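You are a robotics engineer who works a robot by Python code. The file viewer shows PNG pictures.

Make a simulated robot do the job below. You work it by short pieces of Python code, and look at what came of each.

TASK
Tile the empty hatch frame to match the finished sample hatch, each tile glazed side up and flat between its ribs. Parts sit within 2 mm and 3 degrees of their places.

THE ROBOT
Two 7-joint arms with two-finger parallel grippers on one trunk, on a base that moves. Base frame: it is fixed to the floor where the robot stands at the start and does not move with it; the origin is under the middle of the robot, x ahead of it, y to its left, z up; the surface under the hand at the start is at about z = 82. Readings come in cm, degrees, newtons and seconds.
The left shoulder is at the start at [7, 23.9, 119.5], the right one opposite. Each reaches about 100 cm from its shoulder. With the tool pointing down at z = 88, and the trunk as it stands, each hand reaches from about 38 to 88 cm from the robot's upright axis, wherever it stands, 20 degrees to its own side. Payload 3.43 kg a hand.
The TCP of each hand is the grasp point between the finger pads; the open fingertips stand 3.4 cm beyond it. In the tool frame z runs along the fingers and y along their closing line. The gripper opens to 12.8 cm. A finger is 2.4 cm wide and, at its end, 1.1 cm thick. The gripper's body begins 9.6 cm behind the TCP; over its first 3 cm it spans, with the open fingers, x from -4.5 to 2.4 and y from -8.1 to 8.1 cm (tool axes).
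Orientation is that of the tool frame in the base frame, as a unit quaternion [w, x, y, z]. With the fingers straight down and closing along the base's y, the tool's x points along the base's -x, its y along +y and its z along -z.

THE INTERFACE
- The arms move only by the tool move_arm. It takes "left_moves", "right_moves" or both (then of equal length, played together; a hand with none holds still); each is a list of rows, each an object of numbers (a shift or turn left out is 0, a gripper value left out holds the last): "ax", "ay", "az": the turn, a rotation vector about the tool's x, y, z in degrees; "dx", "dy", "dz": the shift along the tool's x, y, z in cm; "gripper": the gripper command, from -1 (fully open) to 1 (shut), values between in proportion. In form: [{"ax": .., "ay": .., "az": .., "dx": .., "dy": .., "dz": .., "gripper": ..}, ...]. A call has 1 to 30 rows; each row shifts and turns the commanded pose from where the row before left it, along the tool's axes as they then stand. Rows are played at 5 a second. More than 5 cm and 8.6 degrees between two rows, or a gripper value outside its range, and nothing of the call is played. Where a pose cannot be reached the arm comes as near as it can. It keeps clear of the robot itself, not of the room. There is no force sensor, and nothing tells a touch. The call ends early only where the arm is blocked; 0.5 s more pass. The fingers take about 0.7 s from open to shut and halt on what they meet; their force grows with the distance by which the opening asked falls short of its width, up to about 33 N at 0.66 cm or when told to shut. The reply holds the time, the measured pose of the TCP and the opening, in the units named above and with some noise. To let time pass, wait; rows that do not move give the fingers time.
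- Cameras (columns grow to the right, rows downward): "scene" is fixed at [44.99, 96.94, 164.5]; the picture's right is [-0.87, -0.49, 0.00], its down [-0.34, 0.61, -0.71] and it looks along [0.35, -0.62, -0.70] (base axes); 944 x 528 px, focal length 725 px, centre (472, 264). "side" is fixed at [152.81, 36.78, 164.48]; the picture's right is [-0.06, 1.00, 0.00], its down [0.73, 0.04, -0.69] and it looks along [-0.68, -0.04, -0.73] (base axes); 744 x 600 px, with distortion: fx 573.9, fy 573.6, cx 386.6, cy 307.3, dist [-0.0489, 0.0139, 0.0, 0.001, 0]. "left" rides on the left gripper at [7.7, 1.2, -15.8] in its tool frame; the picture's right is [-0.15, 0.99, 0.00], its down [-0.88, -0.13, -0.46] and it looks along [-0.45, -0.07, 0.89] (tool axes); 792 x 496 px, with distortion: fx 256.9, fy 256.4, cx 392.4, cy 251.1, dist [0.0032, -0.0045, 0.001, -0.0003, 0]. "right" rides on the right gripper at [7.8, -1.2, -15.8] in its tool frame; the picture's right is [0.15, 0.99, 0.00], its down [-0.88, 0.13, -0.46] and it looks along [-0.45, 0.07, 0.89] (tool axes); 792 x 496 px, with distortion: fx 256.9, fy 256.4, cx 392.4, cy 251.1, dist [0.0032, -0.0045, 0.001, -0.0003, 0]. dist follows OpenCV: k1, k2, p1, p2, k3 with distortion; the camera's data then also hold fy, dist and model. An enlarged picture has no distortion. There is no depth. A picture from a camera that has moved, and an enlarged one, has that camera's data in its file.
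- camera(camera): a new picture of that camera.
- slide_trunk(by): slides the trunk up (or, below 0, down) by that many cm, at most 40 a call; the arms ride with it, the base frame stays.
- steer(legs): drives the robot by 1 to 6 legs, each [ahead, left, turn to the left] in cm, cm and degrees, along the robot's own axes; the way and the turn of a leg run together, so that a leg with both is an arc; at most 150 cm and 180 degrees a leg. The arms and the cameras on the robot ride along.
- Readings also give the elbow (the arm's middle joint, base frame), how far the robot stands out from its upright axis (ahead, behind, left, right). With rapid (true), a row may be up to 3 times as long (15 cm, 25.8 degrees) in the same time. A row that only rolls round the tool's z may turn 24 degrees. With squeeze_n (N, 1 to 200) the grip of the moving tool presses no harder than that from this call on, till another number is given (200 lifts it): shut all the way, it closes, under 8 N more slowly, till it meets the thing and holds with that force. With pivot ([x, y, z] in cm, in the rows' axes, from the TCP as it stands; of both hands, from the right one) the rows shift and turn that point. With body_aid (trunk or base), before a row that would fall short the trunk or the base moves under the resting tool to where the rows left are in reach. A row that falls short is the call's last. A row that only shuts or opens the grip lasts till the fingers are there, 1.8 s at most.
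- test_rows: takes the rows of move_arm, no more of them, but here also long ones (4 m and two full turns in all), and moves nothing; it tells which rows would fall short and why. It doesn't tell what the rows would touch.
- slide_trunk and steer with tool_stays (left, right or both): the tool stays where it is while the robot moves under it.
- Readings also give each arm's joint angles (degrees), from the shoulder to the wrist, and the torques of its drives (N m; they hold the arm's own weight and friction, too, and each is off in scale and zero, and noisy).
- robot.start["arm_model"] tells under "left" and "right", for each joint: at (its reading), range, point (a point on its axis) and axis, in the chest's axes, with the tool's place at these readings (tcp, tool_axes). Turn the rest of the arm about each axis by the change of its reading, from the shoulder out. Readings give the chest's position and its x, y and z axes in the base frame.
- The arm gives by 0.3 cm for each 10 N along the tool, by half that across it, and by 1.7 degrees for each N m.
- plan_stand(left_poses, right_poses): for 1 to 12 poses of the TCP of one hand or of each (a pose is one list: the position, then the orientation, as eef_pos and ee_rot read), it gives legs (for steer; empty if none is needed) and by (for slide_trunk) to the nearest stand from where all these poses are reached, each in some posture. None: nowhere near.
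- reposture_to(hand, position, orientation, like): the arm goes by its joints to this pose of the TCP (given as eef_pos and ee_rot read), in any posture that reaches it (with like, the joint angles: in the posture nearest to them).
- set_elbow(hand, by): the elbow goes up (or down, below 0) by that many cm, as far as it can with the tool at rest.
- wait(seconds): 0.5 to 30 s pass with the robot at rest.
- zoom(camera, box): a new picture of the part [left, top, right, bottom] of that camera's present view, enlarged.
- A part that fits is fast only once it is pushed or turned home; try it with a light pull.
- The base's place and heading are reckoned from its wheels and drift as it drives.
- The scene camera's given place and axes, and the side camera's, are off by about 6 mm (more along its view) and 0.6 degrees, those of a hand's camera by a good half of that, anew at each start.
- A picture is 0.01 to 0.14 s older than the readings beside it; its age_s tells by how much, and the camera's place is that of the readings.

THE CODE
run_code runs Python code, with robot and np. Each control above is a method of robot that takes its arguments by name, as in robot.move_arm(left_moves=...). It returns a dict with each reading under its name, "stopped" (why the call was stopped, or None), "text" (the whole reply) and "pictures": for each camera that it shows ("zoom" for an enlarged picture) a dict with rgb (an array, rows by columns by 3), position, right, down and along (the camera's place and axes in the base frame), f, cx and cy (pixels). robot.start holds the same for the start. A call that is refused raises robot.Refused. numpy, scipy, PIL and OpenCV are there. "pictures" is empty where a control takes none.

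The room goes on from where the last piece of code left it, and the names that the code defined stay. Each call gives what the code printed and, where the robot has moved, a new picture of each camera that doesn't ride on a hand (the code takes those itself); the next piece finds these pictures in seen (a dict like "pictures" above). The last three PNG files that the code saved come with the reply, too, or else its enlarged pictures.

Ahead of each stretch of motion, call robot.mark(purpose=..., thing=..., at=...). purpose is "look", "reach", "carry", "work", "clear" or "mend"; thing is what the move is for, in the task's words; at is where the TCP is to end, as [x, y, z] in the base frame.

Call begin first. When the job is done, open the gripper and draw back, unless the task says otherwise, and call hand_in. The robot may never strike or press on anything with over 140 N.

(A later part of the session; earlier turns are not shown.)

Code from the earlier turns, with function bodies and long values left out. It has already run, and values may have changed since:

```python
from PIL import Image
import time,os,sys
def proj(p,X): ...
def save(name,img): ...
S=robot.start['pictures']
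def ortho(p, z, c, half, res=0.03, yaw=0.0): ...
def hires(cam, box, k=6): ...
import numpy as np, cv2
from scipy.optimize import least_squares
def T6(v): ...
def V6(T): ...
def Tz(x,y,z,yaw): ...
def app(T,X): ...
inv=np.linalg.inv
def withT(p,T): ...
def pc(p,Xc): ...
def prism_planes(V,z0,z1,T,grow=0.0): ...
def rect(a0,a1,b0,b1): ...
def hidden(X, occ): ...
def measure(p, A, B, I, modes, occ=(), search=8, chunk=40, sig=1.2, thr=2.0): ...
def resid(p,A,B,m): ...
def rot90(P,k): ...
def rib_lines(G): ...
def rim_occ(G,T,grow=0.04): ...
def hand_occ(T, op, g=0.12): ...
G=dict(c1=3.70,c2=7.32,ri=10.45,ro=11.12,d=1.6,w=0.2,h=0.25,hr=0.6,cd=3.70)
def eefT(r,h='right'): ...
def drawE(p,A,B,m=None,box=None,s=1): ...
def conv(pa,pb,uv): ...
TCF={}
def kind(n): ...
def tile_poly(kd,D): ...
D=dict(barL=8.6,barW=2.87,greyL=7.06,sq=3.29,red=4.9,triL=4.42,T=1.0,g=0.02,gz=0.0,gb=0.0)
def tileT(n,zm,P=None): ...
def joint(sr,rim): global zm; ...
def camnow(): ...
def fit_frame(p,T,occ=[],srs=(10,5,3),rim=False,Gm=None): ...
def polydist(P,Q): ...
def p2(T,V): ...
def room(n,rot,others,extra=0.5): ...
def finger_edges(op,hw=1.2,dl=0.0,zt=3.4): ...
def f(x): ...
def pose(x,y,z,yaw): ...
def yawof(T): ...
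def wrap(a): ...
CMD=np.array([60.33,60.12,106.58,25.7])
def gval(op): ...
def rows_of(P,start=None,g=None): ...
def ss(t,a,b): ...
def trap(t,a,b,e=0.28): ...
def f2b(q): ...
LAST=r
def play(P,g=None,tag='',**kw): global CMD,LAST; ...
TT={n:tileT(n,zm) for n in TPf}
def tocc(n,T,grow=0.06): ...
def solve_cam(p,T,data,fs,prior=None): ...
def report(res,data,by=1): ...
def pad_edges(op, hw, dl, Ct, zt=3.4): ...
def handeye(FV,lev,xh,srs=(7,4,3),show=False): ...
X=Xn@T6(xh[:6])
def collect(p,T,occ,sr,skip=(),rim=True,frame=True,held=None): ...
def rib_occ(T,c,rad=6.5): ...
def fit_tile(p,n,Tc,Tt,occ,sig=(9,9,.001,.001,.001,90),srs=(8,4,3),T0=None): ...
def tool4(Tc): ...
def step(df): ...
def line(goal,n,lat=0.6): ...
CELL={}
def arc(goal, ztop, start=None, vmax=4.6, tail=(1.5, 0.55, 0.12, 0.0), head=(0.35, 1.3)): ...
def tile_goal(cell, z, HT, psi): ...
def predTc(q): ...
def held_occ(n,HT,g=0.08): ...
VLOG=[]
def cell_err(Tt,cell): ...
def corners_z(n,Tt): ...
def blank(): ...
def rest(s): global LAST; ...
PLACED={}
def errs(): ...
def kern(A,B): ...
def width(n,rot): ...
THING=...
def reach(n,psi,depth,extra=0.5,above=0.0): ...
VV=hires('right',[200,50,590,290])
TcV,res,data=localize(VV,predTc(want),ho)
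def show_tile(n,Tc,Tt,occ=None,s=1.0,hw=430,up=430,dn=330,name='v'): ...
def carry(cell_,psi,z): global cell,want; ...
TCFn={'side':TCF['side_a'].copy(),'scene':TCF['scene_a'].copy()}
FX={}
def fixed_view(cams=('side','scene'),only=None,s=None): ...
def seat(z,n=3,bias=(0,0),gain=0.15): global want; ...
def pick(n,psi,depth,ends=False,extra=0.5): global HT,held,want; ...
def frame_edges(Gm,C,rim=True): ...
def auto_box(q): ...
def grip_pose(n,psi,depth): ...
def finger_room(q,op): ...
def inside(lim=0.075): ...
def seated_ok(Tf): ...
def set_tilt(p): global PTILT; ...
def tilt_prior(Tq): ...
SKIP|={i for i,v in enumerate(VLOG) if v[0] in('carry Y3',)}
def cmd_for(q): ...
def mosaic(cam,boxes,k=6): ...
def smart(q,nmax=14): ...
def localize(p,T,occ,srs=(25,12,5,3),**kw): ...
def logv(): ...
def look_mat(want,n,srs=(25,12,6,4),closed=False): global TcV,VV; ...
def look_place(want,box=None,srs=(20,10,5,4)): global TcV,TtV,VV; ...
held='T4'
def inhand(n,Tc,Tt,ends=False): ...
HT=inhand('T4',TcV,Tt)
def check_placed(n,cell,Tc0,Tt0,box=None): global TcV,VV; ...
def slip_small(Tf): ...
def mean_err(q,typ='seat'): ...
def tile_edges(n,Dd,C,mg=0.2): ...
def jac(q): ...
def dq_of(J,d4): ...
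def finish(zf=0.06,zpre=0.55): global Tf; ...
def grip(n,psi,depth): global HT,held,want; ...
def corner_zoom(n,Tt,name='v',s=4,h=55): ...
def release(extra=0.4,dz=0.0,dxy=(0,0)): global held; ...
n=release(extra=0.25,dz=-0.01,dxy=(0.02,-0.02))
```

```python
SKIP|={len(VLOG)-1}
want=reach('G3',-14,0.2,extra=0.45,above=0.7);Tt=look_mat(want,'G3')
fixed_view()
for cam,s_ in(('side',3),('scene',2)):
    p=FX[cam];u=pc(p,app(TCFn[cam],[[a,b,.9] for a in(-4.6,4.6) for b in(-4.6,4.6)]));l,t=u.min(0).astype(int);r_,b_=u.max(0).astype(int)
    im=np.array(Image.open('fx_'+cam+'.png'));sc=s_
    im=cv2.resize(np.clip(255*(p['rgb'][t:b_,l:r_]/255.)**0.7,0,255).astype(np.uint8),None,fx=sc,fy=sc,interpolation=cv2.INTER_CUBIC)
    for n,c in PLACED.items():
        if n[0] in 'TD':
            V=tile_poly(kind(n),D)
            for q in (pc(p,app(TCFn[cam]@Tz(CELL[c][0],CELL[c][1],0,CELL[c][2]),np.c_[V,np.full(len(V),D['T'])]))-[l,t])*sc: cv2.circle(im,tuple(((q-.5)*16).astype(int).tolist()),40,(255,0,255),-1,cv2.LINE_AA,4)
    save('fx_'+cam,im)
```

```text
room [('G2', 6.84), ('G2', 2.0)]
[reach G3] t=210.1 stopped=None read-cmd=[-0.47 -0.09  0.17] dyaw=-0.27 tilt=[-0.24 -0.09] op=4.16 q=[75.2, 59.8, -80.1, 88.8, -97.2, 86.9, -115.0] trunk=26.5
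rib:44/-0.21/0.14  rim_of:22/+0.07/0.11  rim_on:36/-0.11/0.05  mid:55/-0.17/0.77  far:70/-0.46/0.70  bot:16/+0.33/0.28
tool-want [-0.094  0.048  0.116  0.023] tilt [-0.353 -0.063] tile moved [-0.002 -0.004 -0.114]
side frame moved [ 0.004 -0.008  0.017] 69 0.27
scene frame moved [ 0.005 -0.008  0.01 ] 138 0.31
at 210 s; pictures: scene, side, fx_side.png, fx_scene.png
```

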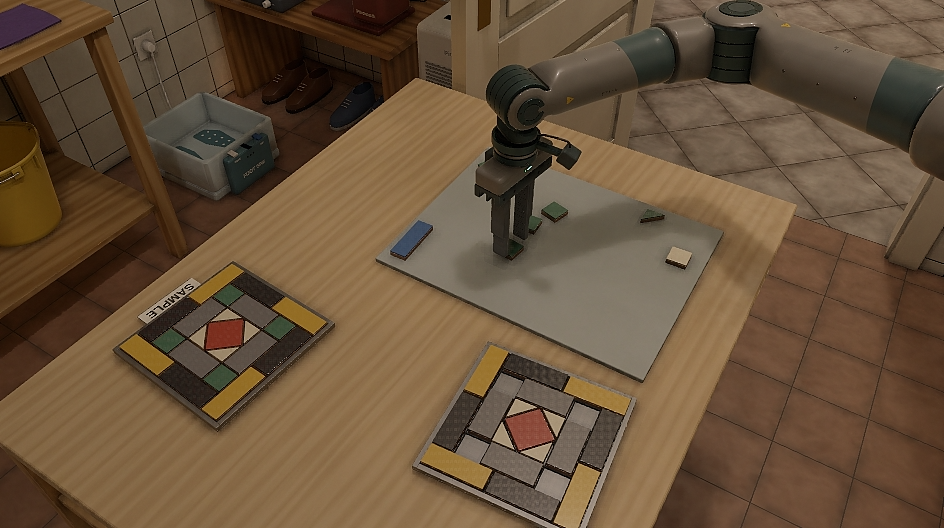

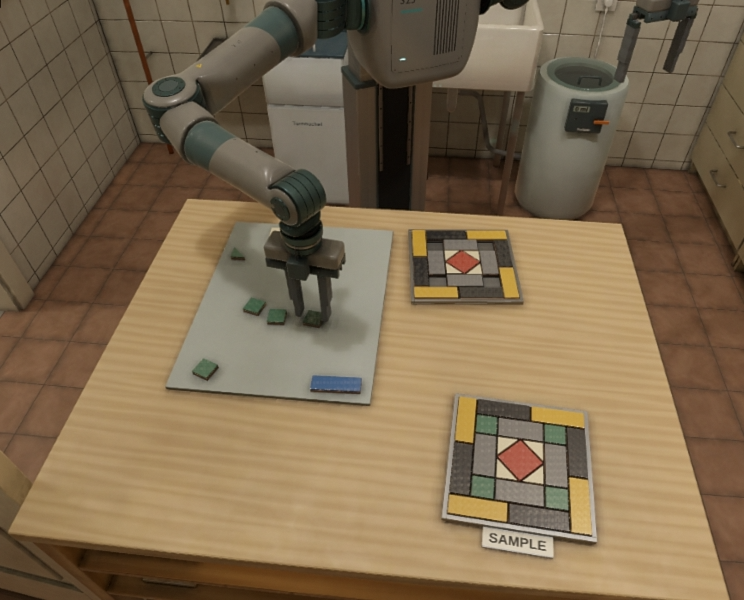

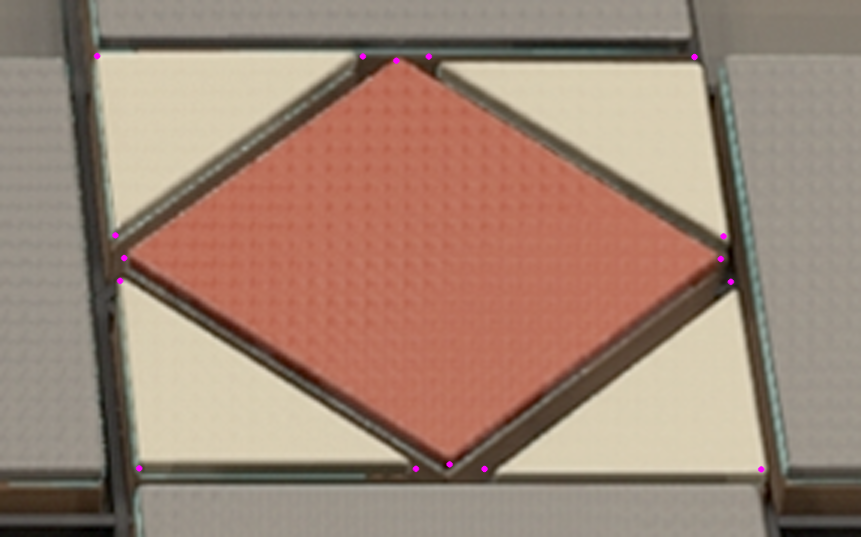

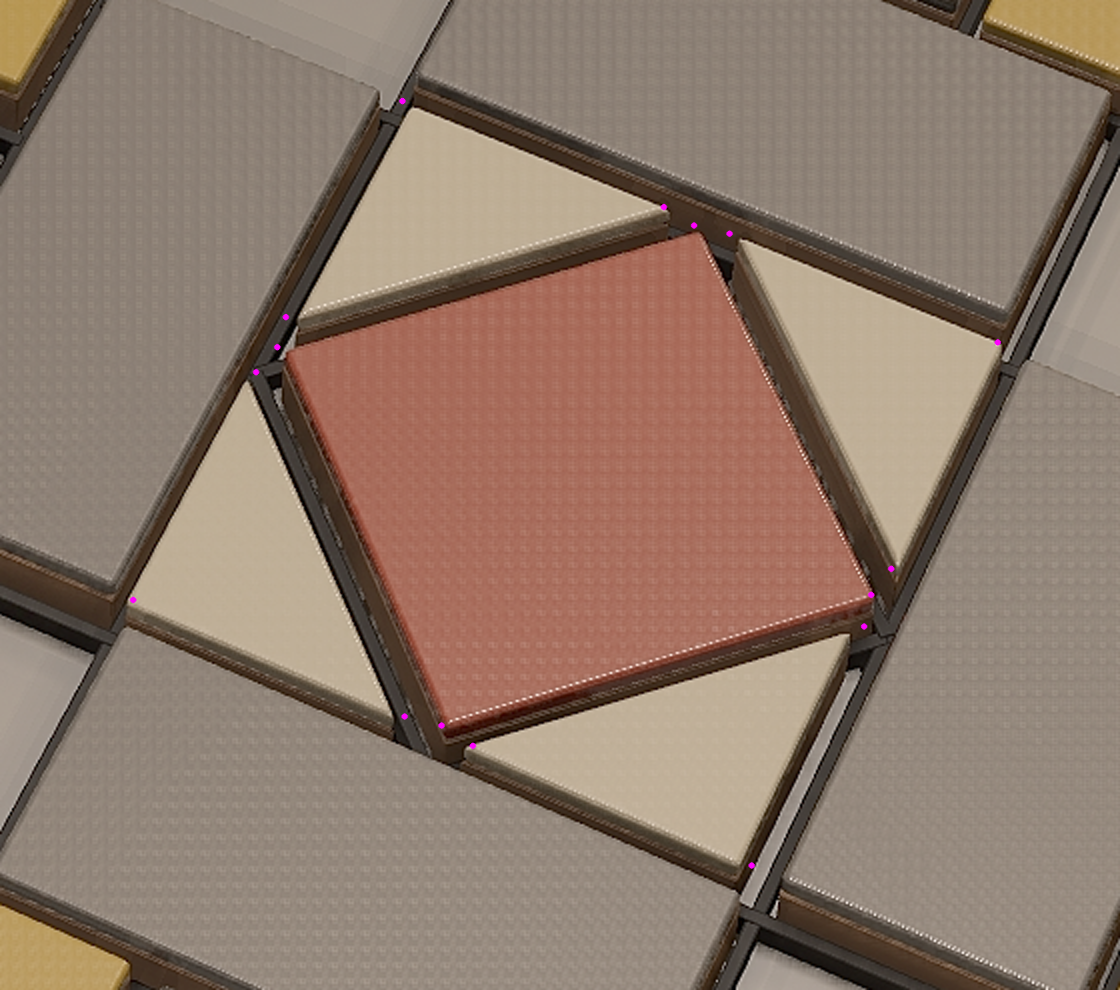

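```python
def refit_placed(extra=(),free=False,names_=None):
    out={}
    for n in (names_ or PLACED):
        T0=TT[n];Tq=T0
        for sr in(5,3):
            obs=[]
            for p,Tc,ho in [(FX[c],TCFn[c],[]) for c in FX]+list(extra):
                T=Tc@Tq;A,B,I,M,K=tile_edges(n,D,inv(T)[:3,3])
                oo=ho+rim_occ(G,Tc,0.02)+rib_occ(Tc,Tq[:2,3])+[tocc(o,Tc@TT[o],0.02) for o in PLACED if o!=n]
                m=measure(p,app(T,A),app(T,B),I@T[:3,:3].T,M,oo,search=sr,chunk=22)
                if len(m): obs.append((p,Tc,A,B,m))
            sig=np.array([.06,.06,.2,3,3,1] if free else [.06,.06,.001,.001,.001,1]);v0=V6(inv(T0)@Tq)
            def f(dv):
                v=v0+dv;r_=np.concatenate([resid(p,app(Tc@T0@T6(v),A),app(Tc@T0@T6(v),B),m) for p,Tc,A,B,m in obs])
                return np.r_[np.sign(r_)*.8*np.sqrt(np.log1p((r_/.8)**2)),v/sig]
            s=least_squares(f,np.zeros(6),method='lm');Tq=T0@T6(v0+s.x)
        out[n]=Tq;e=cell_err(Tq,PLACED[n])
        print(n,PLACED[n],'err',e.round(2),'|xy| %.2f'%np.hypot(*e[:2]),'was',cell_err(T0,PLACED[n])[[0,1,3]].round(2),'n',len(s.fun)-6,'med %.2f'%np.median(np.abs(s.fun[:-6])),corners_z(n,Tq).round(2) if free else '')
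    return out
TT['T4']=Tz(-2.76-.06,-2.76-.06,0,135);TT['T2']=Tz(2.76+.06,2.76+.06,0,315)
NEW=refit_placed()
grip('G3',-14,0.2);blank()
```

```text
K1 K1 err [0.03 0.06 0.   0.09] |xy| 0.07 was [0.02 0.05 0.17] n 80 med 0.26 
K2 K0 err [-0.06 -0.02 -0.    0.15] |xy| 0.06 was [-0.06 -0.01  0.15] n 42 med 0.43 
K4 K2 err [-0.03 -0.03 -0.    0.17] |xy| 0.04 was [-0.04 -0.02  0.12] n 58 med 0.41 
K3 K3 err [ 0.05 -0.08 -0.   -0.22] |xy| 0.10 was [ 0.01 -0.05 -0.1 ] n 26 med 0.34 
Y1 Y0 err [-0.07  0.05 -0.    0.03] |xy| 0.08 was [-0.01  0.01 -0.02] n 50 med 0.36 
Y3 Y2 err [-0.02 -0.08 -0.    0.01] |xy| 0.08 was [-0.03 -0.09  0.23] n 63 med 0.34 
Y2 Y1 err [ 0.02 -0.05 -0.    0.03] |xy| 0.05 was [ 0.02 -0.07  0.1 ] n 76 med 0.42 
Y4 Y3 err [ 0.04 -0.   -0.    0.17] |xy| 0.04 was [ 0.05 -0.02  0.11] n 42 med 0.05 
T4 T0 err [-0.06 -0.02  0.   -0.14] |xy| 0.07 was [-0.06 -0.06  0.  ] n 34 med 0.41 
T2 T2 err [ 0.06  0.09 -0.    0.1 ] |xy| 0.10 was [0.06 0.06 0.  ] n 26 med 0.28 
T3 T3 err [ 0.13  0.11  0.   -0.32] |xy| 0.18 was [ 0.11  0.06 -0.22] n 29 med 0.65 
R1 R3 err [-0.01  0.01  0.   -0.06] |xy| 0.01 was [-0.03  0.02 -0.03] n 38 med 0.15 
T1 T1 err [-0.11  0.   -0.    0.05] |xy| 0.11 was [-0.1   0.01  0.  ] n 27 med 0.39 
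R3 R1 err [-0.07 -0.06 -0.    0.2 ] |xy| 0.09 was [-0.07 -0.06  0.27] n 44 med 0.17 
R2 R0 err [ 0.03 -0.07 -0.   -0.13] |xy| 0.08 was [ 0.05 -0.06 -0.19] n 45 med 0.45 
R4 R2 err [-0.02 -0.02 -0.   -0.23] |xy| 0.03 was [-0.02  0.   -0.28] n 55 med 0.42 
D D err [-0.08  0.01  0.   -0.18] |xy| 0.08 was [-0.07  0.02 -0.12] n 36 med 0.10 
[grip G3] t=212.0 stopped=None read-cmd=[-0.34  0.    0.12] dyaw=-0.26 tilt=[-0.24 -0.09] op=3.23 q=[74.5, 59.5, -80.3, 88.2, -97.5, 86.1, -115.4] trunk=26.5
rib:36/-0.22/0.12  rim_of:21/-0.01/0.09  rim_on:38/-0.07/0.12  mid:40/-0.06/0.75  far:63/-0.60/0.73  bot:11/-0.27/0.31
tool-want [-0.007  0.073 -0.051  0.041] tilt [-0.443 -0.099] tile moved [-0.013  0.057 -0.056]
bot:9/+0.19/0.11  mid:9/-0.24/0.22
in hand [-0.041  0.003  4.114] [ 0.2   -0.408  0.   ] depth 0.251
at 212 s; pictures: scene, side, zz_none.png
```

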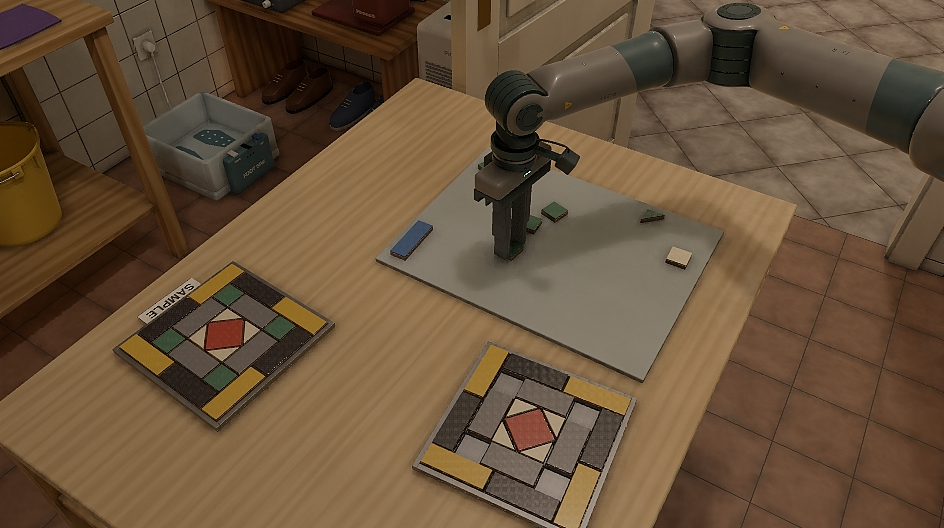

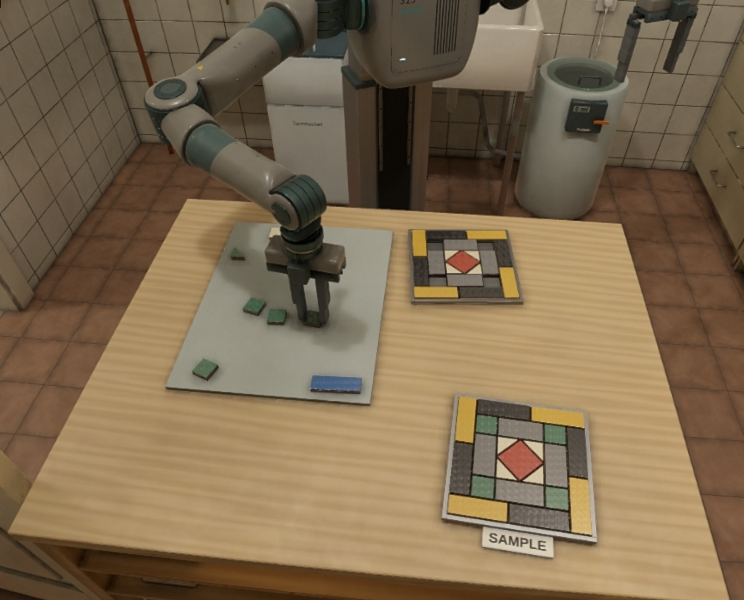

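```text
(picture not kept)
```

```python
for n,T in NEW.items():
    e=0.7*cell_err(T,PLACED[n])+0.3*cell_err(TT[n],PLACED[n]);a,b,y=CELL[PLACED[n]];y=V6(TT[n])[5]-cell_err(TT[n],PLACED[n])[3]
    TT[n]=Tz(a+e[0],b+e[1],0,y+e[3])
Tf=carry('G2',0,1.2)
if inside()<0.2 and np.abs(V6(inv(TtV)@Tf)[:3]).max()<0.06:
    Tf=seat(0.5,n=3,gain=0.0);print(inside())
corner_zoom(held,TtV,s=3)
```

```text
[carry G3] t=216.1 stopped=None read-cmd=[-0.28 -0.18  0.17] dyaw=-0.04 tilt=[0.11 0.  ] op=3.22 q=[79.0, 23.3, -84.5, 86.0, -100.4, 90.3, -95.3] trunk=26.5
rib:132/-0.13/0.39  rim_of:80/-0.04/0.15  rim_if:7/-0.90/0.01  far:223/+0.03/1.63  mid:126/-0.44/1.26  bot:20/+2.24/1.11
far:7/-1.02/0.11  bot:9/+0.06/0.15  mid:9/-0.43/0.20
err [-0.34  -0.071  0.029 -0.014] tilt [ 0.045 -0.107] slip? [-0.013  0.    -0.006  0.009  0.389 -0.014]
   CELL ERR [-0.055  0.046  1.234  0.225] corner z [1.218 1.244 1.25  1.224]
step [ 0.005 -0.004 -0.713 -0.056]
[seat G3] t=217.1 stopped=None read-cmd=[-0.23  0.02 -0.01] dyaw=0.02 tilt=[0.11 0.  ] op=3.22 q=[78.5, 23.3, -84.7, 85.7, -100.8, 89.8, -95.5] trunk=26.5
rib:127/-0.09/0.44  rim_of:80/-0.02/0.17  rim_if:8/-1.02/0.01  far:227/+0.10/1.72  mid:116/-0.53/1.39  bot:18/+0.91/2.81
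far:6/-0.64/0.10  bot:9/-0.19/0.04  mid:9/-0.02/0.17
err [-0.297 -0.11   0.022  0.042] tilt [ 0.029 -0.102] slip? [-0.005  0.    -0.005  0.049  0.147 -0.11 ]
   CELL ERR [-0.008  0.003  0.514  0.225] corner z [0.499 0.524 0.529 0.504]
0.014513422652119967
at 217 s; pictures: scene, side, v.png
```

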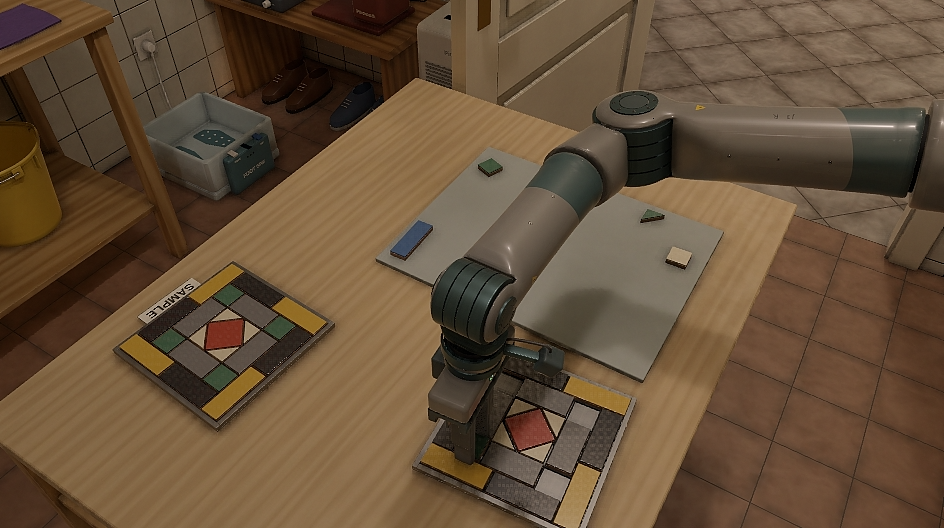

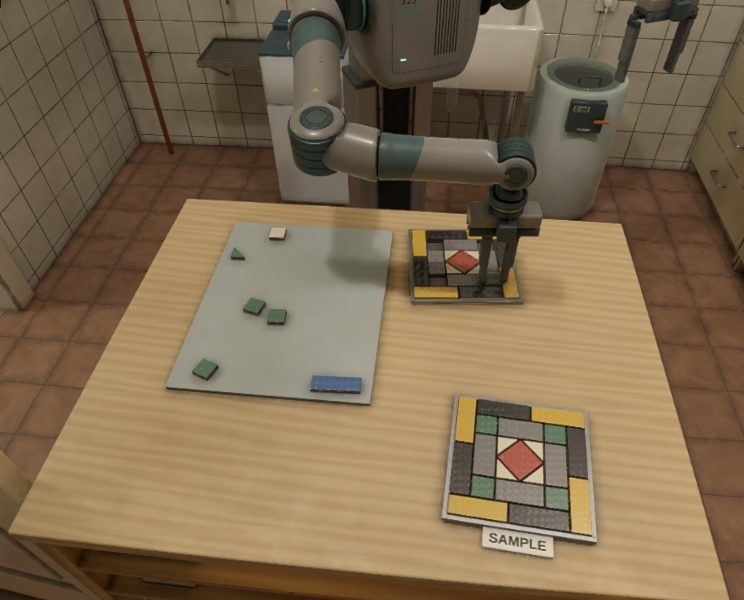

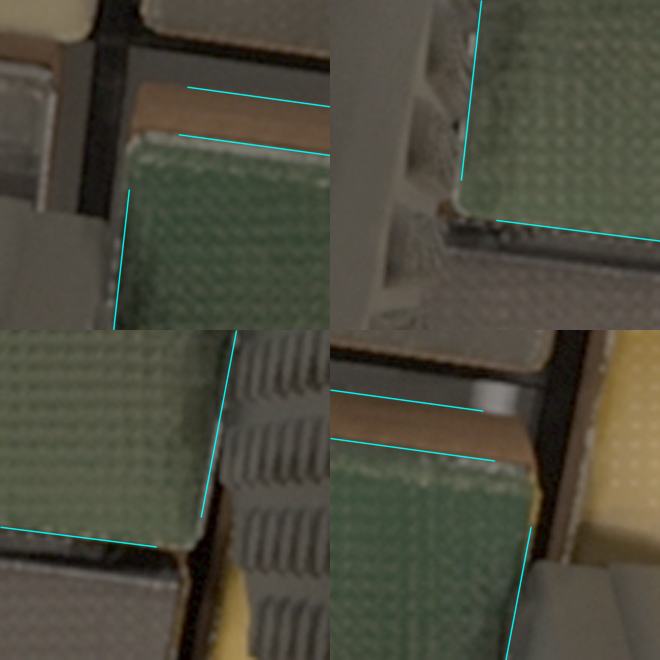

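```python
def touch_z(): return 1.0-(HT[2,3]-3.4)-0.015
Tf=seat(touch_z(),n=2,gain=0.0);print(inside(),'fingertip z',corners_z(held,TtV).mean()+HT[2,3]-3.4)
if inside()<0.068:
    n=release(extra=0.22);SKIP.add(len(VLOG)-1);corner_zoom(n,TT[n],s=3)
else: corner_zoom(held,TtV,s=3)
```

```text
step [ 0.002 -0.001 -0.236 -0.118]
[seat G3] t=217.7 stopped=None read-cmd=[-0.32 -0.08  0.09] dyaw=-0.32 tilt=[0. 0.] op=3.22 q=[78.3, 23.2, -84.8, 85.5, -100.9, 89.7, -95.1] trunk=26.5
rib:122/-0.10/0.40  rim_of:80/-0.01/0.19  rim_if:8/-0.96/0.04  far:234/+0.04/1.72  mid:118/-0.80/1.40  bot:17/+2.26/1.38
far:8/-0.17/0.16  bot:9/-0.05/0.09  mid:9/-0.08/0.31
err [-0.277 -0.127  0.049 -0.354] tilt [ 0.009 -0.156] slip? [-0.004  0.    -0.003  0.007  0.113 -0.057]
   CELL ERR [ 0.014 -0.016  0.305 -0.289] corner z [0.292 0.316 0.319 0.295]
0.024042339194696893 fingertip z 1.019212305423951
[release G3] t=218.3 stopped=None read-cmd=[-0.31 -0.08  0.09] dyaw=-0.32 tilt=[0. 0.] op=3.62 q=[78.3, 23.2, -84.8, 85.5, -100.9, 89.6, -95.2] trunk=26.5
far:10/-0.14/0.21  mid:9/-0.06/0.22
tool moved [ 0.008 -0.    -0.001  0.002] | FLAT FIT [-0.001 -0.013 -0.    -0.633] [0.006 0.019 0.357]
err [-0.27  -0.126  0.048 -0.352]
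at 218 s; pictures: scene, side, v.png
```

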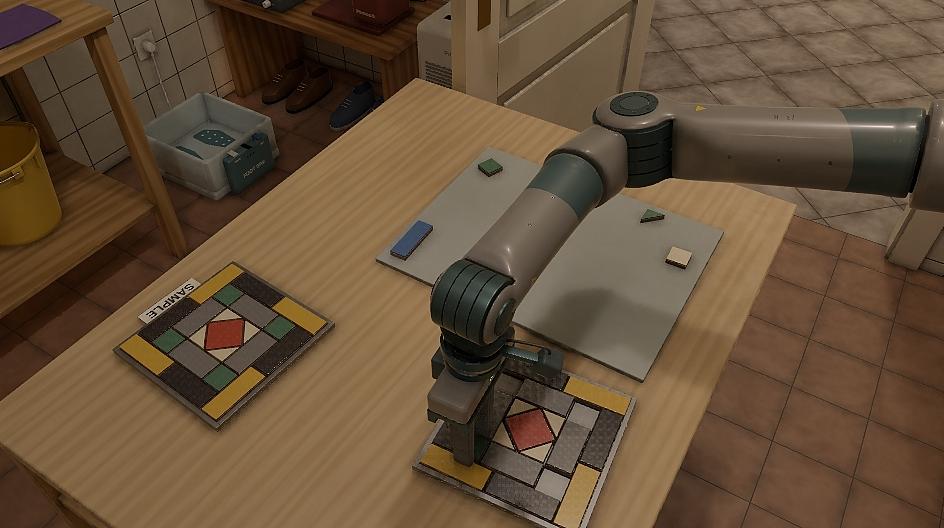

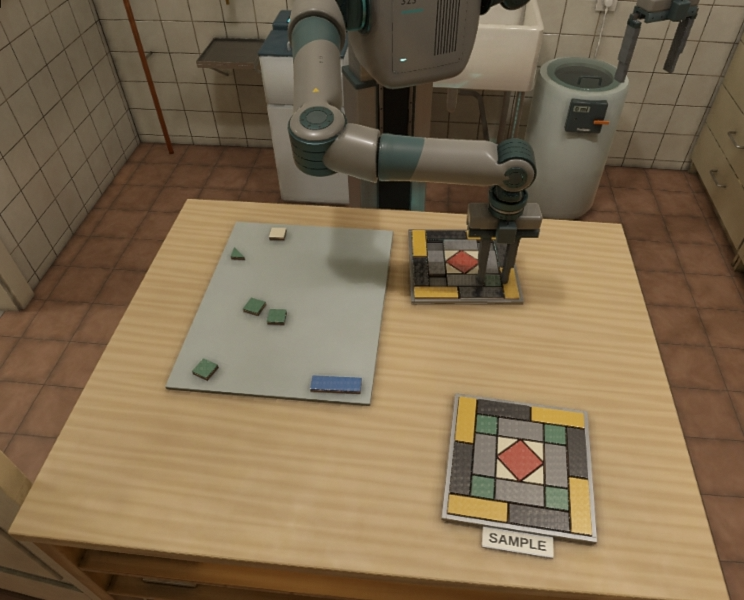

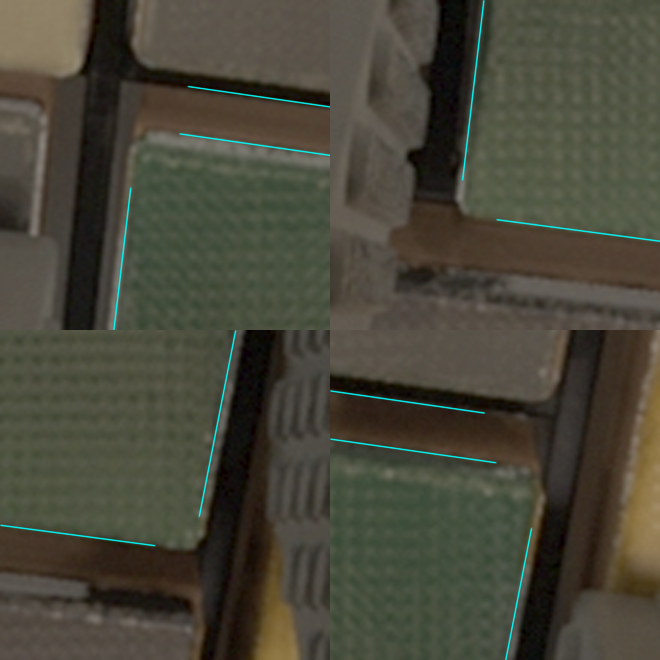

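```python
Vt=hires('right',[325,60,457,142]);Vs=VV;VV=Vt
Tq,res,dd,sd=fit_tile(Vt,'T3',TcV,TT['T3'],[],sig=(.1,.1,.001,.001,.001,2),srs=(6,4,3));report(res,dd,0);print(cell_err(Tq,'T3'),sd)
save('t3',ortho(withT(Vt,inv(TcV)),0.9,(-2.4,2.4),2.3,0.006))
want=reach('G2',-92,0.2,extra=0.45,above=0.7);Tt=look_mat(want,'G2')
grip('G2',-92,0.2)
```

```text
far:25/+0.02/0.07
[ 0.1    0.038  0.    -0.298] [0.008 0.004 0.001 0.001 0.001 0.184]
room [('G1', 3.1), ('G1', 1.51)]
[reach G2] t=223.2 stopped=None read-cmd=[-0.4  -0.2  -0.03] dyaw=-0.33 tilt=[-0.24 -0.08] op=4.15 q=[73.0, 66.6, -78.2, 88.9, -96.5, 86.1, -43.2] trunk=26.5
bot:28/+0.25/0.42  mid:30/-0.39/0.30  far:25/+0.03/0.46
tool-want [-0.054 -0.003 -0.117 -0.029] tilt [-0.321 -0.113] tile moved [-0.     0.001 -0.05 ]
[grip G2] t=225.1 stopped=None read-cmd=[-0.39 -0.06  0.01] dyaw=-0.34 tilt=[-0.24  0.08] op=3.23 q=[72.4, 66.4, -78.2, 88.6, -96.8, 85.4, -43.3] trunk=26.5
bot:23/+0.38/0.35  mid:24/-0.32/0.24  far:12/+0.07/0.12
tool-want [ 0.025  0.019 -0.077 -0.076] tilt [-0.342 -0.061] tile moved [-0.017  0.004 -0.293]
bot:9/+0.58/0.14  mid:9/-0.36/0.28
in hand [0.003 0.005 4.088] [ 0.34   0.075 -0.001] depth 0.277
at 225 s; pictures: scene, side, t3.png
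```

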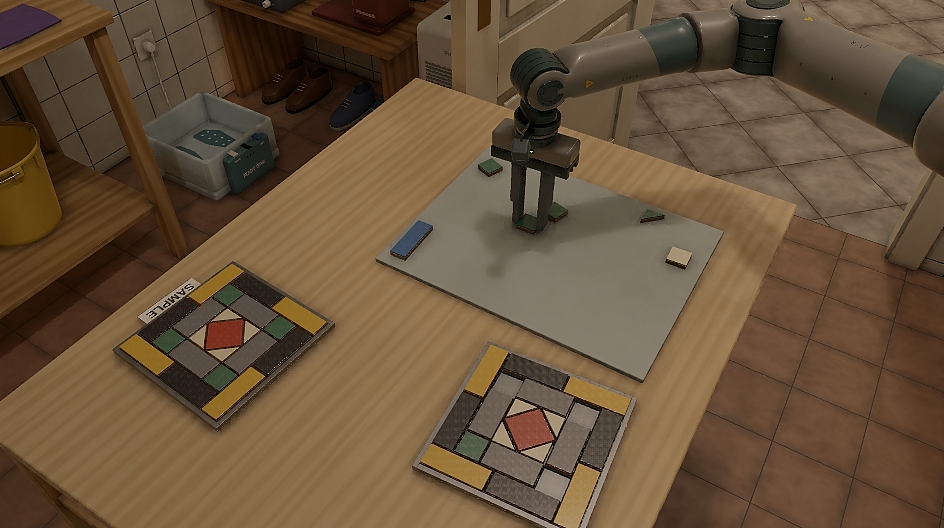

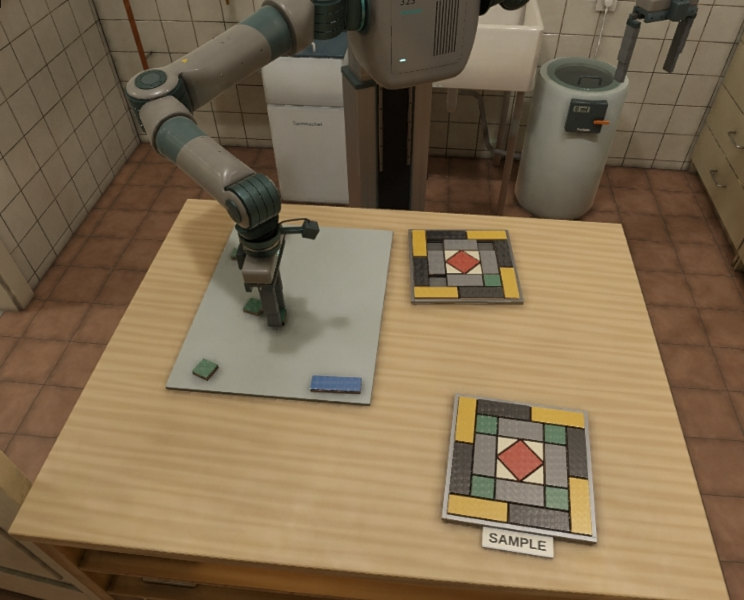

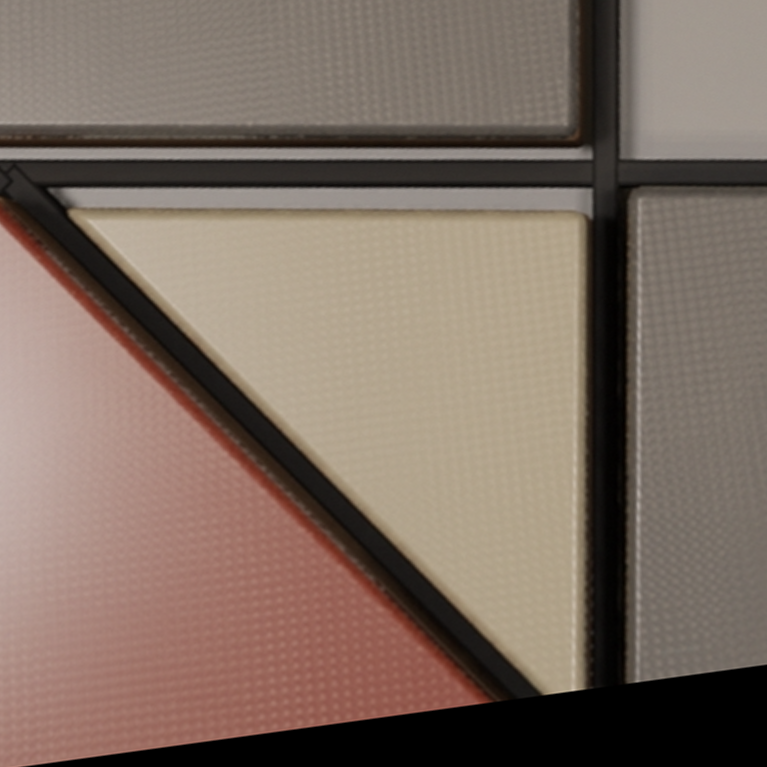

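```python
TT['T3']=Tq
def lay_green(cell_,psi):
    global Tf
    Tf=carry(cell_,psi,1.2)
    if not(inside()<0.2 and np.abs(V6(inv(TtV)@Tf)[:3]).max()<0.06): corner_zoom(held,TtV,s=3);return False
    Tf=seat(touch_z()+0.22,n=3,gain=0.0);print('   over',inside())
    if inside()>0.11: corner_zoom(held,TtV,s=3);return False
    Tf=seat(touch_z(),n=2,gain=0.0);zf=corners_z(held,TtV).mean()+HT[2,3]-3.4;print('   over',inside(),'fingertip z',zf)
    if inside()<0.062 and zf<1.05:
        n=release(extra=0.22);SKIP.add(len(VLOG)-1);corner_zoom(n,TT[n],s=3);return True
    corner_zoom(held,TtV,s=3);return False
print(lay_green('G0',-90))
```

```text
[carry G2] t=229.1 stopped=None read-cmd=[-0.47 -0.03 -0.06] dyaw=-0.15 tilt=[-0.24 -0.25] op=3.22 q=[72.8, 38.0, -81.2, 117.9, -102.8, 94.5, 11.0] trunk=26.5
rib:93/+0.04/0.38  rim_of:102/-0.09/0.24  rim_if:33/-0.60/0.30  far:201/+0.23/1.05  mid:120/-0.92/0.70  bot:37/+0.12/1.81
far:8/-0.34/0.15  bot:9/+0.03/0.14  mid:9/-0.27/0.13
err [-0.441 -0.118 -0.006 -0.193] tilt [-0.24  -0.073] slip? [-0.     0.    -0.004  0.009  0.304 -0.056]
   CELL ERR [-0.145  0.023  1.138  0.179] corner z [1.135 1.135 1.141 1.141]
step [ 0.029  0.003 -0.674 -0.052]
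[seat G2] t=230.1 stopped=None read-cmd=[-0.37  0.02  0.04] dyaw=-0.10 tilt=[-0.24 -0.25] op=3.22 q=[72.3, 38.0, -81.5, 117.5, -103.5, 94.0, 10.7] trunk=26.5
rib:89/+0.03/0.43  rim_of:97/-0.11/0.27  rim_if:31/-0.59/0.21  far:199/+0.13/1.06  mid:118/-1.03/0.77  bot:37/+0.19/1.76
far:8/-0.66/0.23  bot:9/-0.08/0.08  mid:9/-0.20/0.07
err [-0.388 -0.105 -0.    -0.137] tilt [-0.252 -0.092] slip? [ 0.     0.    -0.006  0.016  0.297 -0.059]
   CELL ERR [-0.063  0.038  0.47   0.183] corner z [0.467 0.468 0.473 0.472]
   over 0.06803889299484833
step [ 0.033 -0.02  -0.194 -0.105]
[seat G2] t=230.7 stopped=None read-cmd=[-0.2  -0.07  0.12] dyaw=0.00 tilt=[-0.24 -0.25] op=3.22 q=[72.1, 38.0, -81.6, 117.4, -103.7, 93.9, 10.5] trunk=26.5
rib:89/+0.01/0.44  rim_of:95/-0.06/0.24  rim_if:30/-0.56/0.24  far:225/+0.27/1.34  mid:114/-1.08/0.65  bot:36/+0.28/1.47
far:8/-0.60/0.31  bot:9/-0.07/0.08  mid:9/-0.15/0.06
err [-0.344 -0.118  0.053 -0.034] tilt [-0.233 -0.062] slip? [ 0.002 -0.    -0.005  0.001  0.258 -0.033]
   CELL ERR [0.013 0.003 0.329 0.181] corner z [0.327 0.326 0.332 0.333]
   over 0.018070010901228173 fingertip z 1.0176600143366517
[release G2] t=231.3 stopped=None read-cmd=[-0.19 -0.07  0.11] dyaw=0.00 tilt=[-0.16 -0.17] op=3.63 q=[72.1, 38.0, -81.6, 117.4, -103.8, 93.9, 10.4] trunk=26.5
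far:14/-0.90/1.06  mid:9/-0.34/0.13
tool moved [ 0.02   0.009 -0.007  0.017] | FLAT FIT [ 0.056  0.003 -0.     0.141] [0.007 0.009 0.337]
err [-0.318 -0.108  0.046 -0.017]
True
at 231 s; pictures: scene, side, v.png
```

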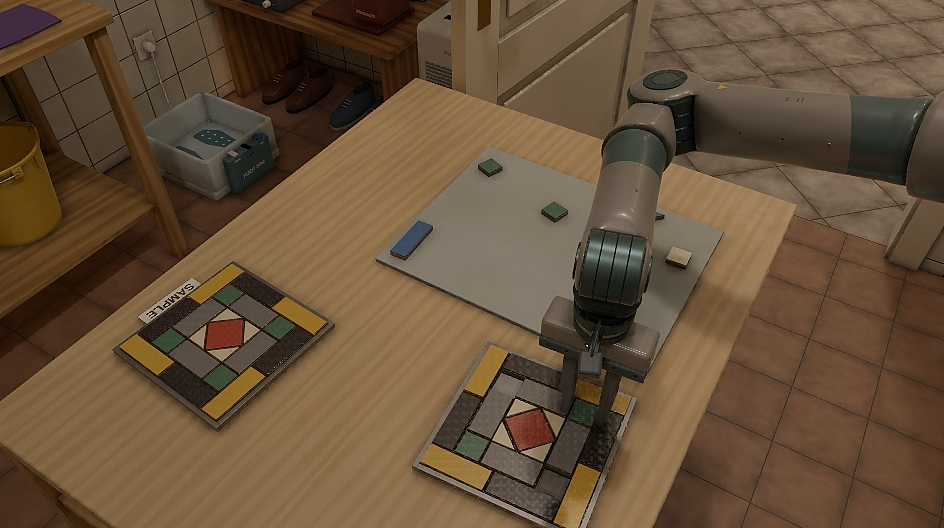

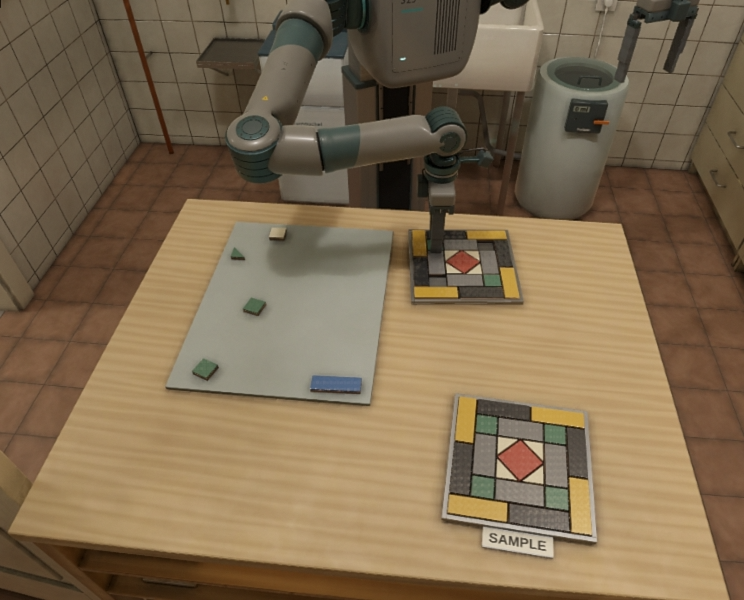

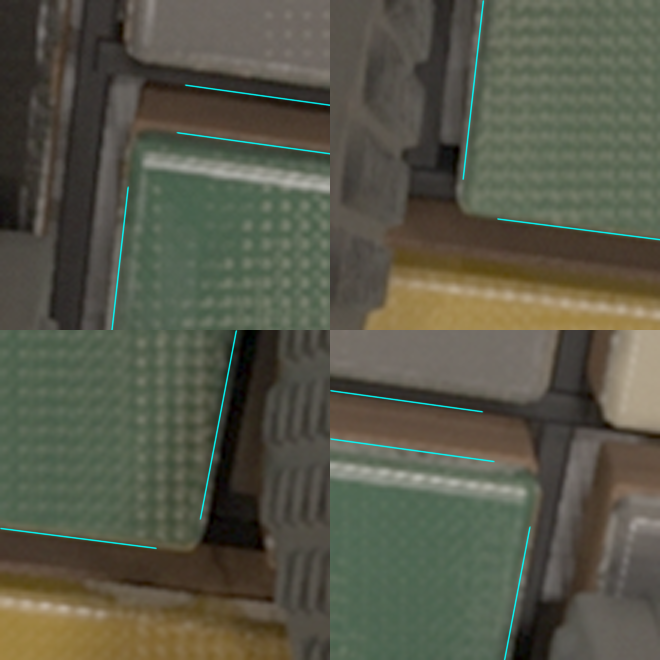

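```python
want=reach('G1',-111,0.18,extra=0.45,above=0.7);Tt=look_mat(want,'G1')
fixed_view();_=refit_placed(free=True,names_=['G3','G2','D'])
grip('G1',-111,0.18);os.remove('fx_side.png')
```

```text
room [('G4', 11.46), ('X', 10.03)]
[reach G1] t=235.4 stopped=None read-cmd=[-0.3  -0.23 -0.01] dyaw=0.06 tilt=[-0.09 -0.07] op=4.02 q=[70.2, 73.4, -76.5, 93.3, -95.9, 84.7, -26.8] trunk=26.5
bot:20/-0.05/0.32  mid:19/-0.25/0.27  far:19/-0.07/0.73
tool-want [ 0.064 -0.076 -0.036  0.119] tilt [-0.132 -0.122] tile moved [ 0.001 -0.     0.038]
side frame moved [ 0.005 -0.009  0.009] 61 0.27
scene frame moved [ 0.005 -0.009  0.011] 131 0.24
G3 G2 err [ 0.01 -0.    0.   -0.42] |xy| 0.01 was [-0.   -0.01 -0.63] n 41 med 0.17 [-0.02 -0.02  0.02  0.02]
G2 G0 err [ 0.06  0.   -0.02  0.09] |xy| 0.06 was [0.06 0.   0.14] n 33 med 0.13 [ 0.01 -0.03 -0.05 -0.01]
D D err [-0.08  0.01  0.   -0.19] |xy| 0.08 was [-0.07  0.01 -0.17] n 36 med 0.07 [ 0.02  0.   -0.01  0.01]
[grip G1] t=237.2 stopped=None read-cmd=[-0.33 -0.13  0.  ] dyaw=0.10 tilt=[-0.19 -0.13] op=3.22 q=[69.6, 73.1, -76.6, 93.1, -96.1, 84.1, -26.8] trunk=26.5
bot:18/-0.12/0.25  mid:17/-0.29/0.23  far:11/-0.62/0.19
tool-want [-0.     0.043  0.042  0.171] tilt [-0.234 -0.103] tile moved [ 0.009 -0.027 -0.021]
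bot:8/+0.11/0.29  mid:9/-0.24/0.13
in hand [-0.036  0.003  4.227] [ 0.182  0.179 -0.001] depth 0.138
at 237 s; pictures: scene, side, fx_scene.png
```

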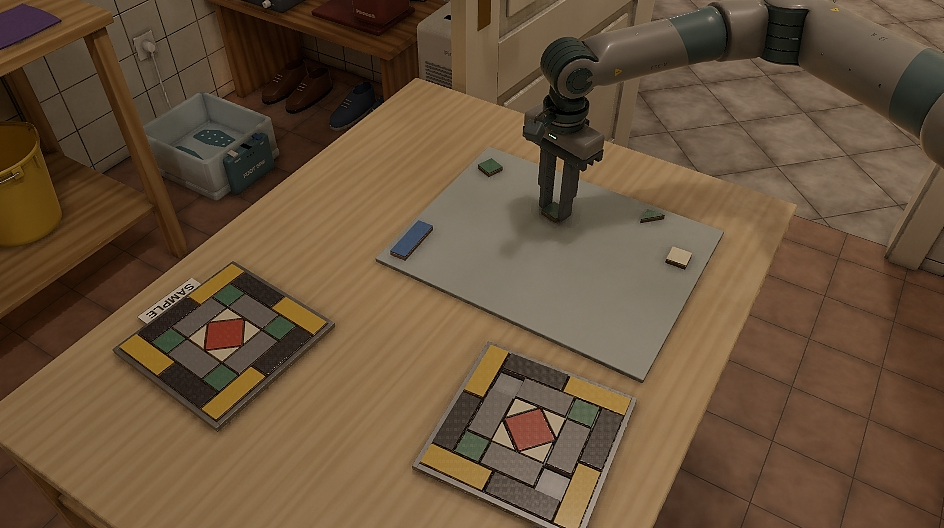

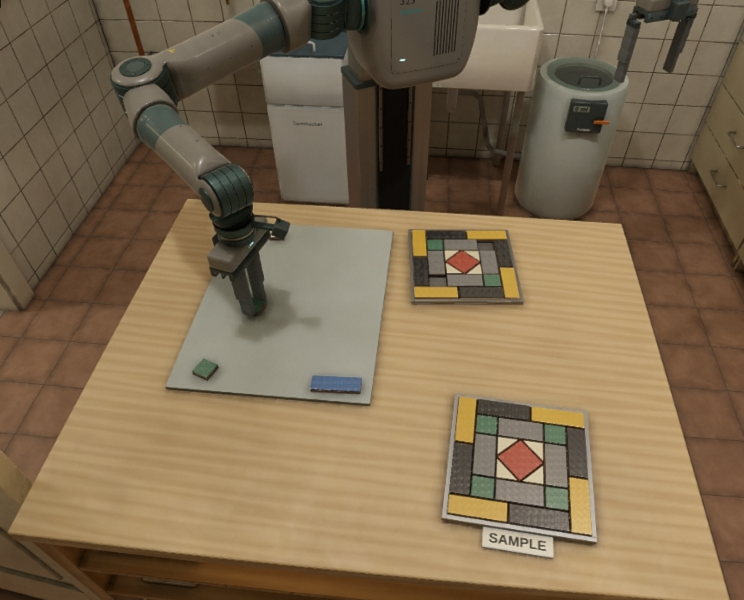

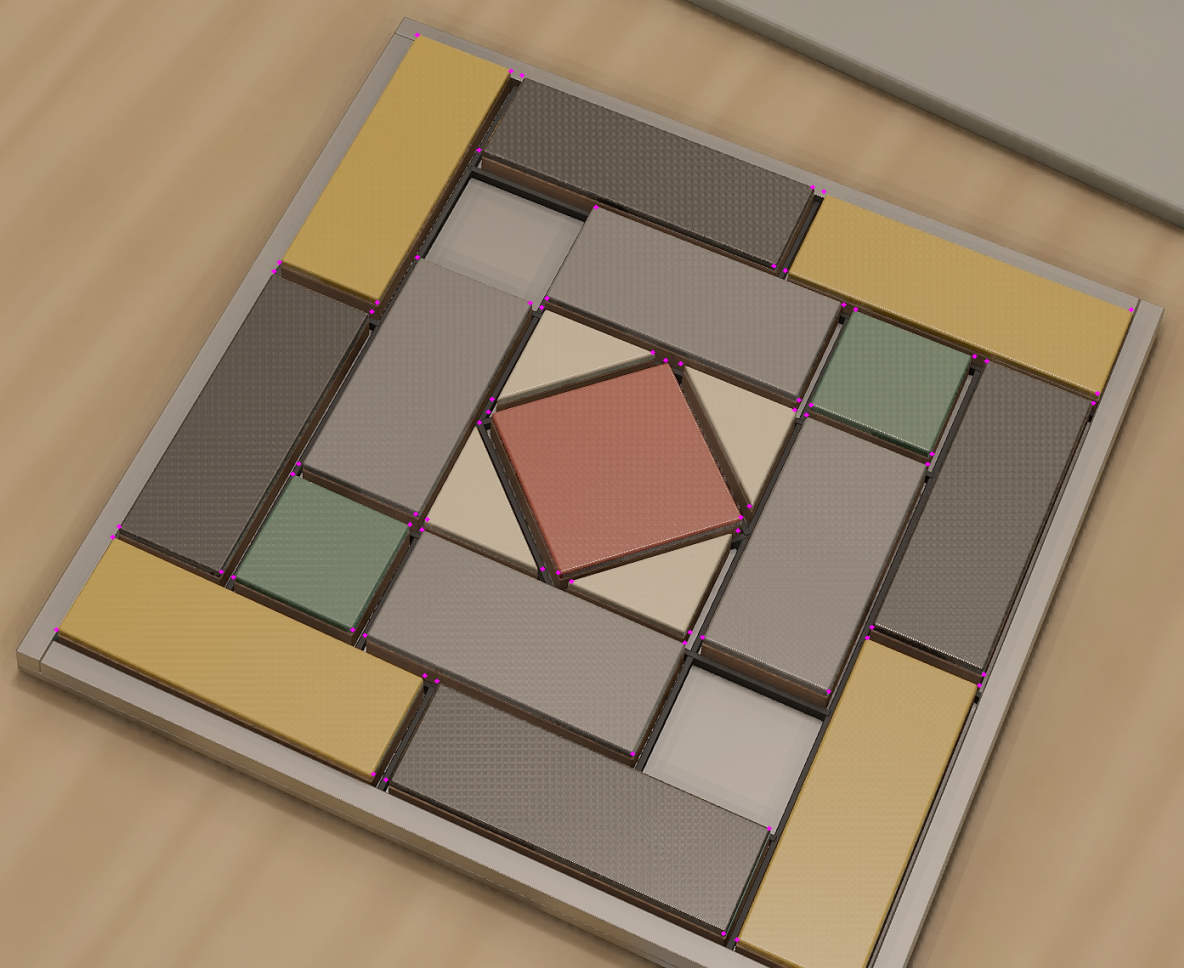

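```python
ims=[]
for cam in('side','scene'):
    Tx=TCF[cam+'_a'];u=proj(withT(S[cam],inv(Tx)),[*TT['G1'][:2,3],1.2]);q=hires(cam,[u[0]-25,u[1]-20,u[0]+25,u[1]+20]);c=pc(q,app(Tx,[*TT['G1'][:2,3],1.2])).astype(int)
    im=cv2.resize(np.clip(255*(q['rgb'][c[1]-90:c[1]+80,c[0]-120:c[0]+120]/255.)**0.55,0,255).astype(np.uint8),None,fx=3,fy=3,interpolation=cv2.INTER_CUBIC)
    Tft=inv(TcV)@inv(X)
    for sy in(-1,1):
        for sx in(-1,1):
            w=(pc(q,app(Tx@Tft,[sx*1.17,sy*(1.61+.07),3.4]))-[c[0]-120,c[1]-90])*3;cv2.circle(im,tuple(((w-.5)*16).astype(int).tolist()),32,(255,0,0),-1,cv2.LINE_AA,4)
    ims.append(im)
save('v',np.concatenate(ims,1))
```

```text
at 237 s; pictures: v.png
```

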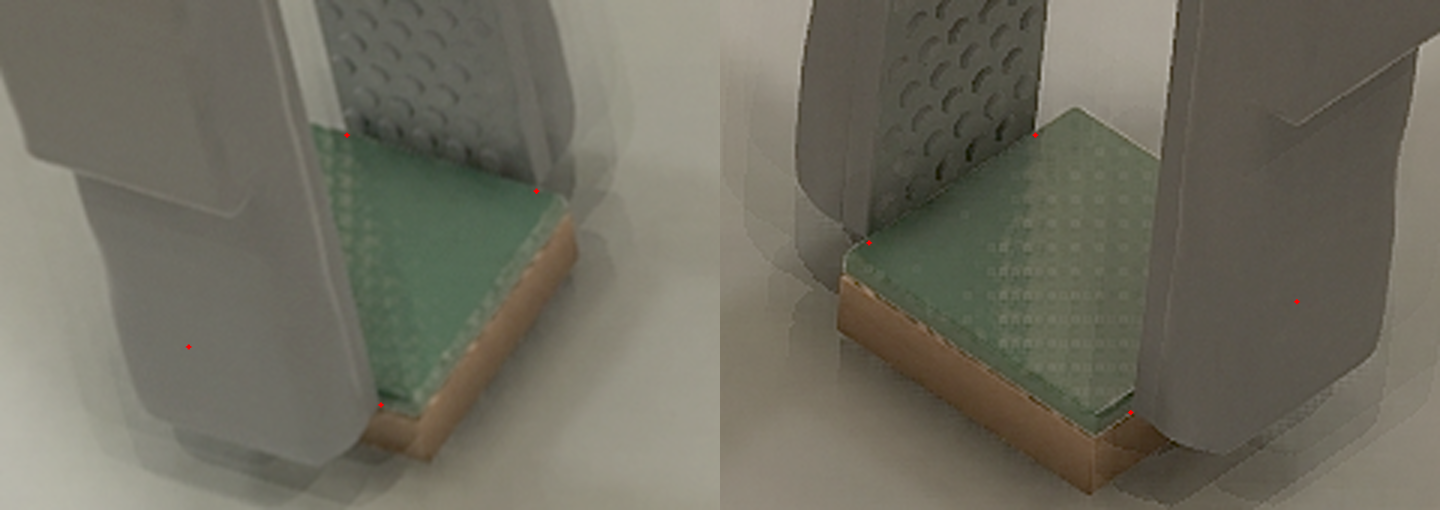

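```python
print(lay_green('G3',-90))
```

```text
[carry G1] t=242.2 stopped=None read-cmd=[-0.15 -0.07  0.05] dyaw=-0.24 tilt=[ 0.09 -0.24] op=3.21 q=[75.1, 23.2, -82.3, 104.4, -103.0, 95.1, 12.7] trunk=26.5
rib:4/+0.01/0.07  rim_of:27/-0.13/0.41  rim_on:40/-0.09/0.13  rim_if:8/-0.47/0.07  far:76/-0.10/1.32  mid:66/+0.44/0.91  bot:6/+4.09/0.11
far:8/-0.43/0.53  bot:8/-0.04/0.10  mid:9/-0.30/0.27
err [-0.253 -0.064  0.032 -0.304] tilt [-0.047 -0.238] slip? [ 0.003 -0.    -0.004  0.011  0.289 -0.09 ]
   CELL ERR [ 0.066  0.055  1.18  -0.255] corner z [1.174 1.178 1.186 1.182]
step [-0.023 -0.008 -0.823  0.058]
[seat G1] t=243.1 stopped=None read-cmd=[-0.27 -0.06  0.03] dyaw=-0.29 tilt=[ 0.17 -0.32] op=3.21 q=[74.6, 23.2, -82.7, 104.1, -103.7, 94.6, 12.5] trunk=26.5
rib:3/-0.03/0.01  rim_of:28/-0.07/0.32  rim_on:42/-0.11/0.09  rim_if:7/-0.58/0.09  far:74/-0.08/1.26  mid:69/+0.57/0.92  bot:5/+4.12/0.09
far:7/-0.43/0.27  bot:8/-0.05/0.10  mid:9/-0.22/0.18
err [-0.207 -0.125  0.068 -0.342] tilt [ 0.021 -0.405] slip? [ 0.002  0.    -0.004  0.047  0.301 -0.138]
   CELL ERR [ 0.089 -0.014  0.393 -0.235] corner z [0.381 0.394 0.405 0.392]
   over 0.09574835257736947
step [-0.05   0.004 -0.228  0.126]
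[seat G1] t=243.8 stopped=None read-cmd=[-0.21 -0.14  0.17] dyaw=-0.42 tilt=[ 0.17 -0.32] op=3.21 q=[74.4, 23.1, -82.8, 104.1, -103.9, 94.5, 12.5] trunk=26.5
rib:3/-0.02/0.02  rim_of:27/-0.10/0.23  rim_on:42/-0.11/0.12  rim_if:8/-0.52/0.08  mid:78/+0.66/0.63  far:75/-0.20/1.27  bot:6/+3.76/0.15
far:8/-0.24/0.29  bot:8/-0.01/0.17  mid:9/-0.13/0.25
err [-0.224 -0.117  0.098 -0.48 ] tilt [ 0.036 -0.362] slip? [ 0.004 -0.    -0.003  0.011  0.24  -0.101]
   CELL ERR [ 0.023  0.001  0.194 -0.247] corner z [0.183 0.193 0.206 0.195]
   over 0.030102900367431573 fingertip z 1.020956388211102
[release G1] t=244.3 stopped=None read-cmd=[-0.21 -0.12  0.17] dyaw=-0.42 tilt=[ 0.01 -0.32] op=3.65 q=[74.4, 23.1, -82.8, 104.0, -103.9, 94.5, 12.4] trunk=26.5
far:20/-0.49/0.29  mid:9/-0.22/0.40
tool moved [0.01  0.023 0.002 0.045] | FLAT FIT [-0.02   0.039 -0.    -0.264] [0.007 0.007 0.319]
err [-0.221 -0.095  0.1   -0.435]
True
at 244 s; pictures: scene, side, v.png
```

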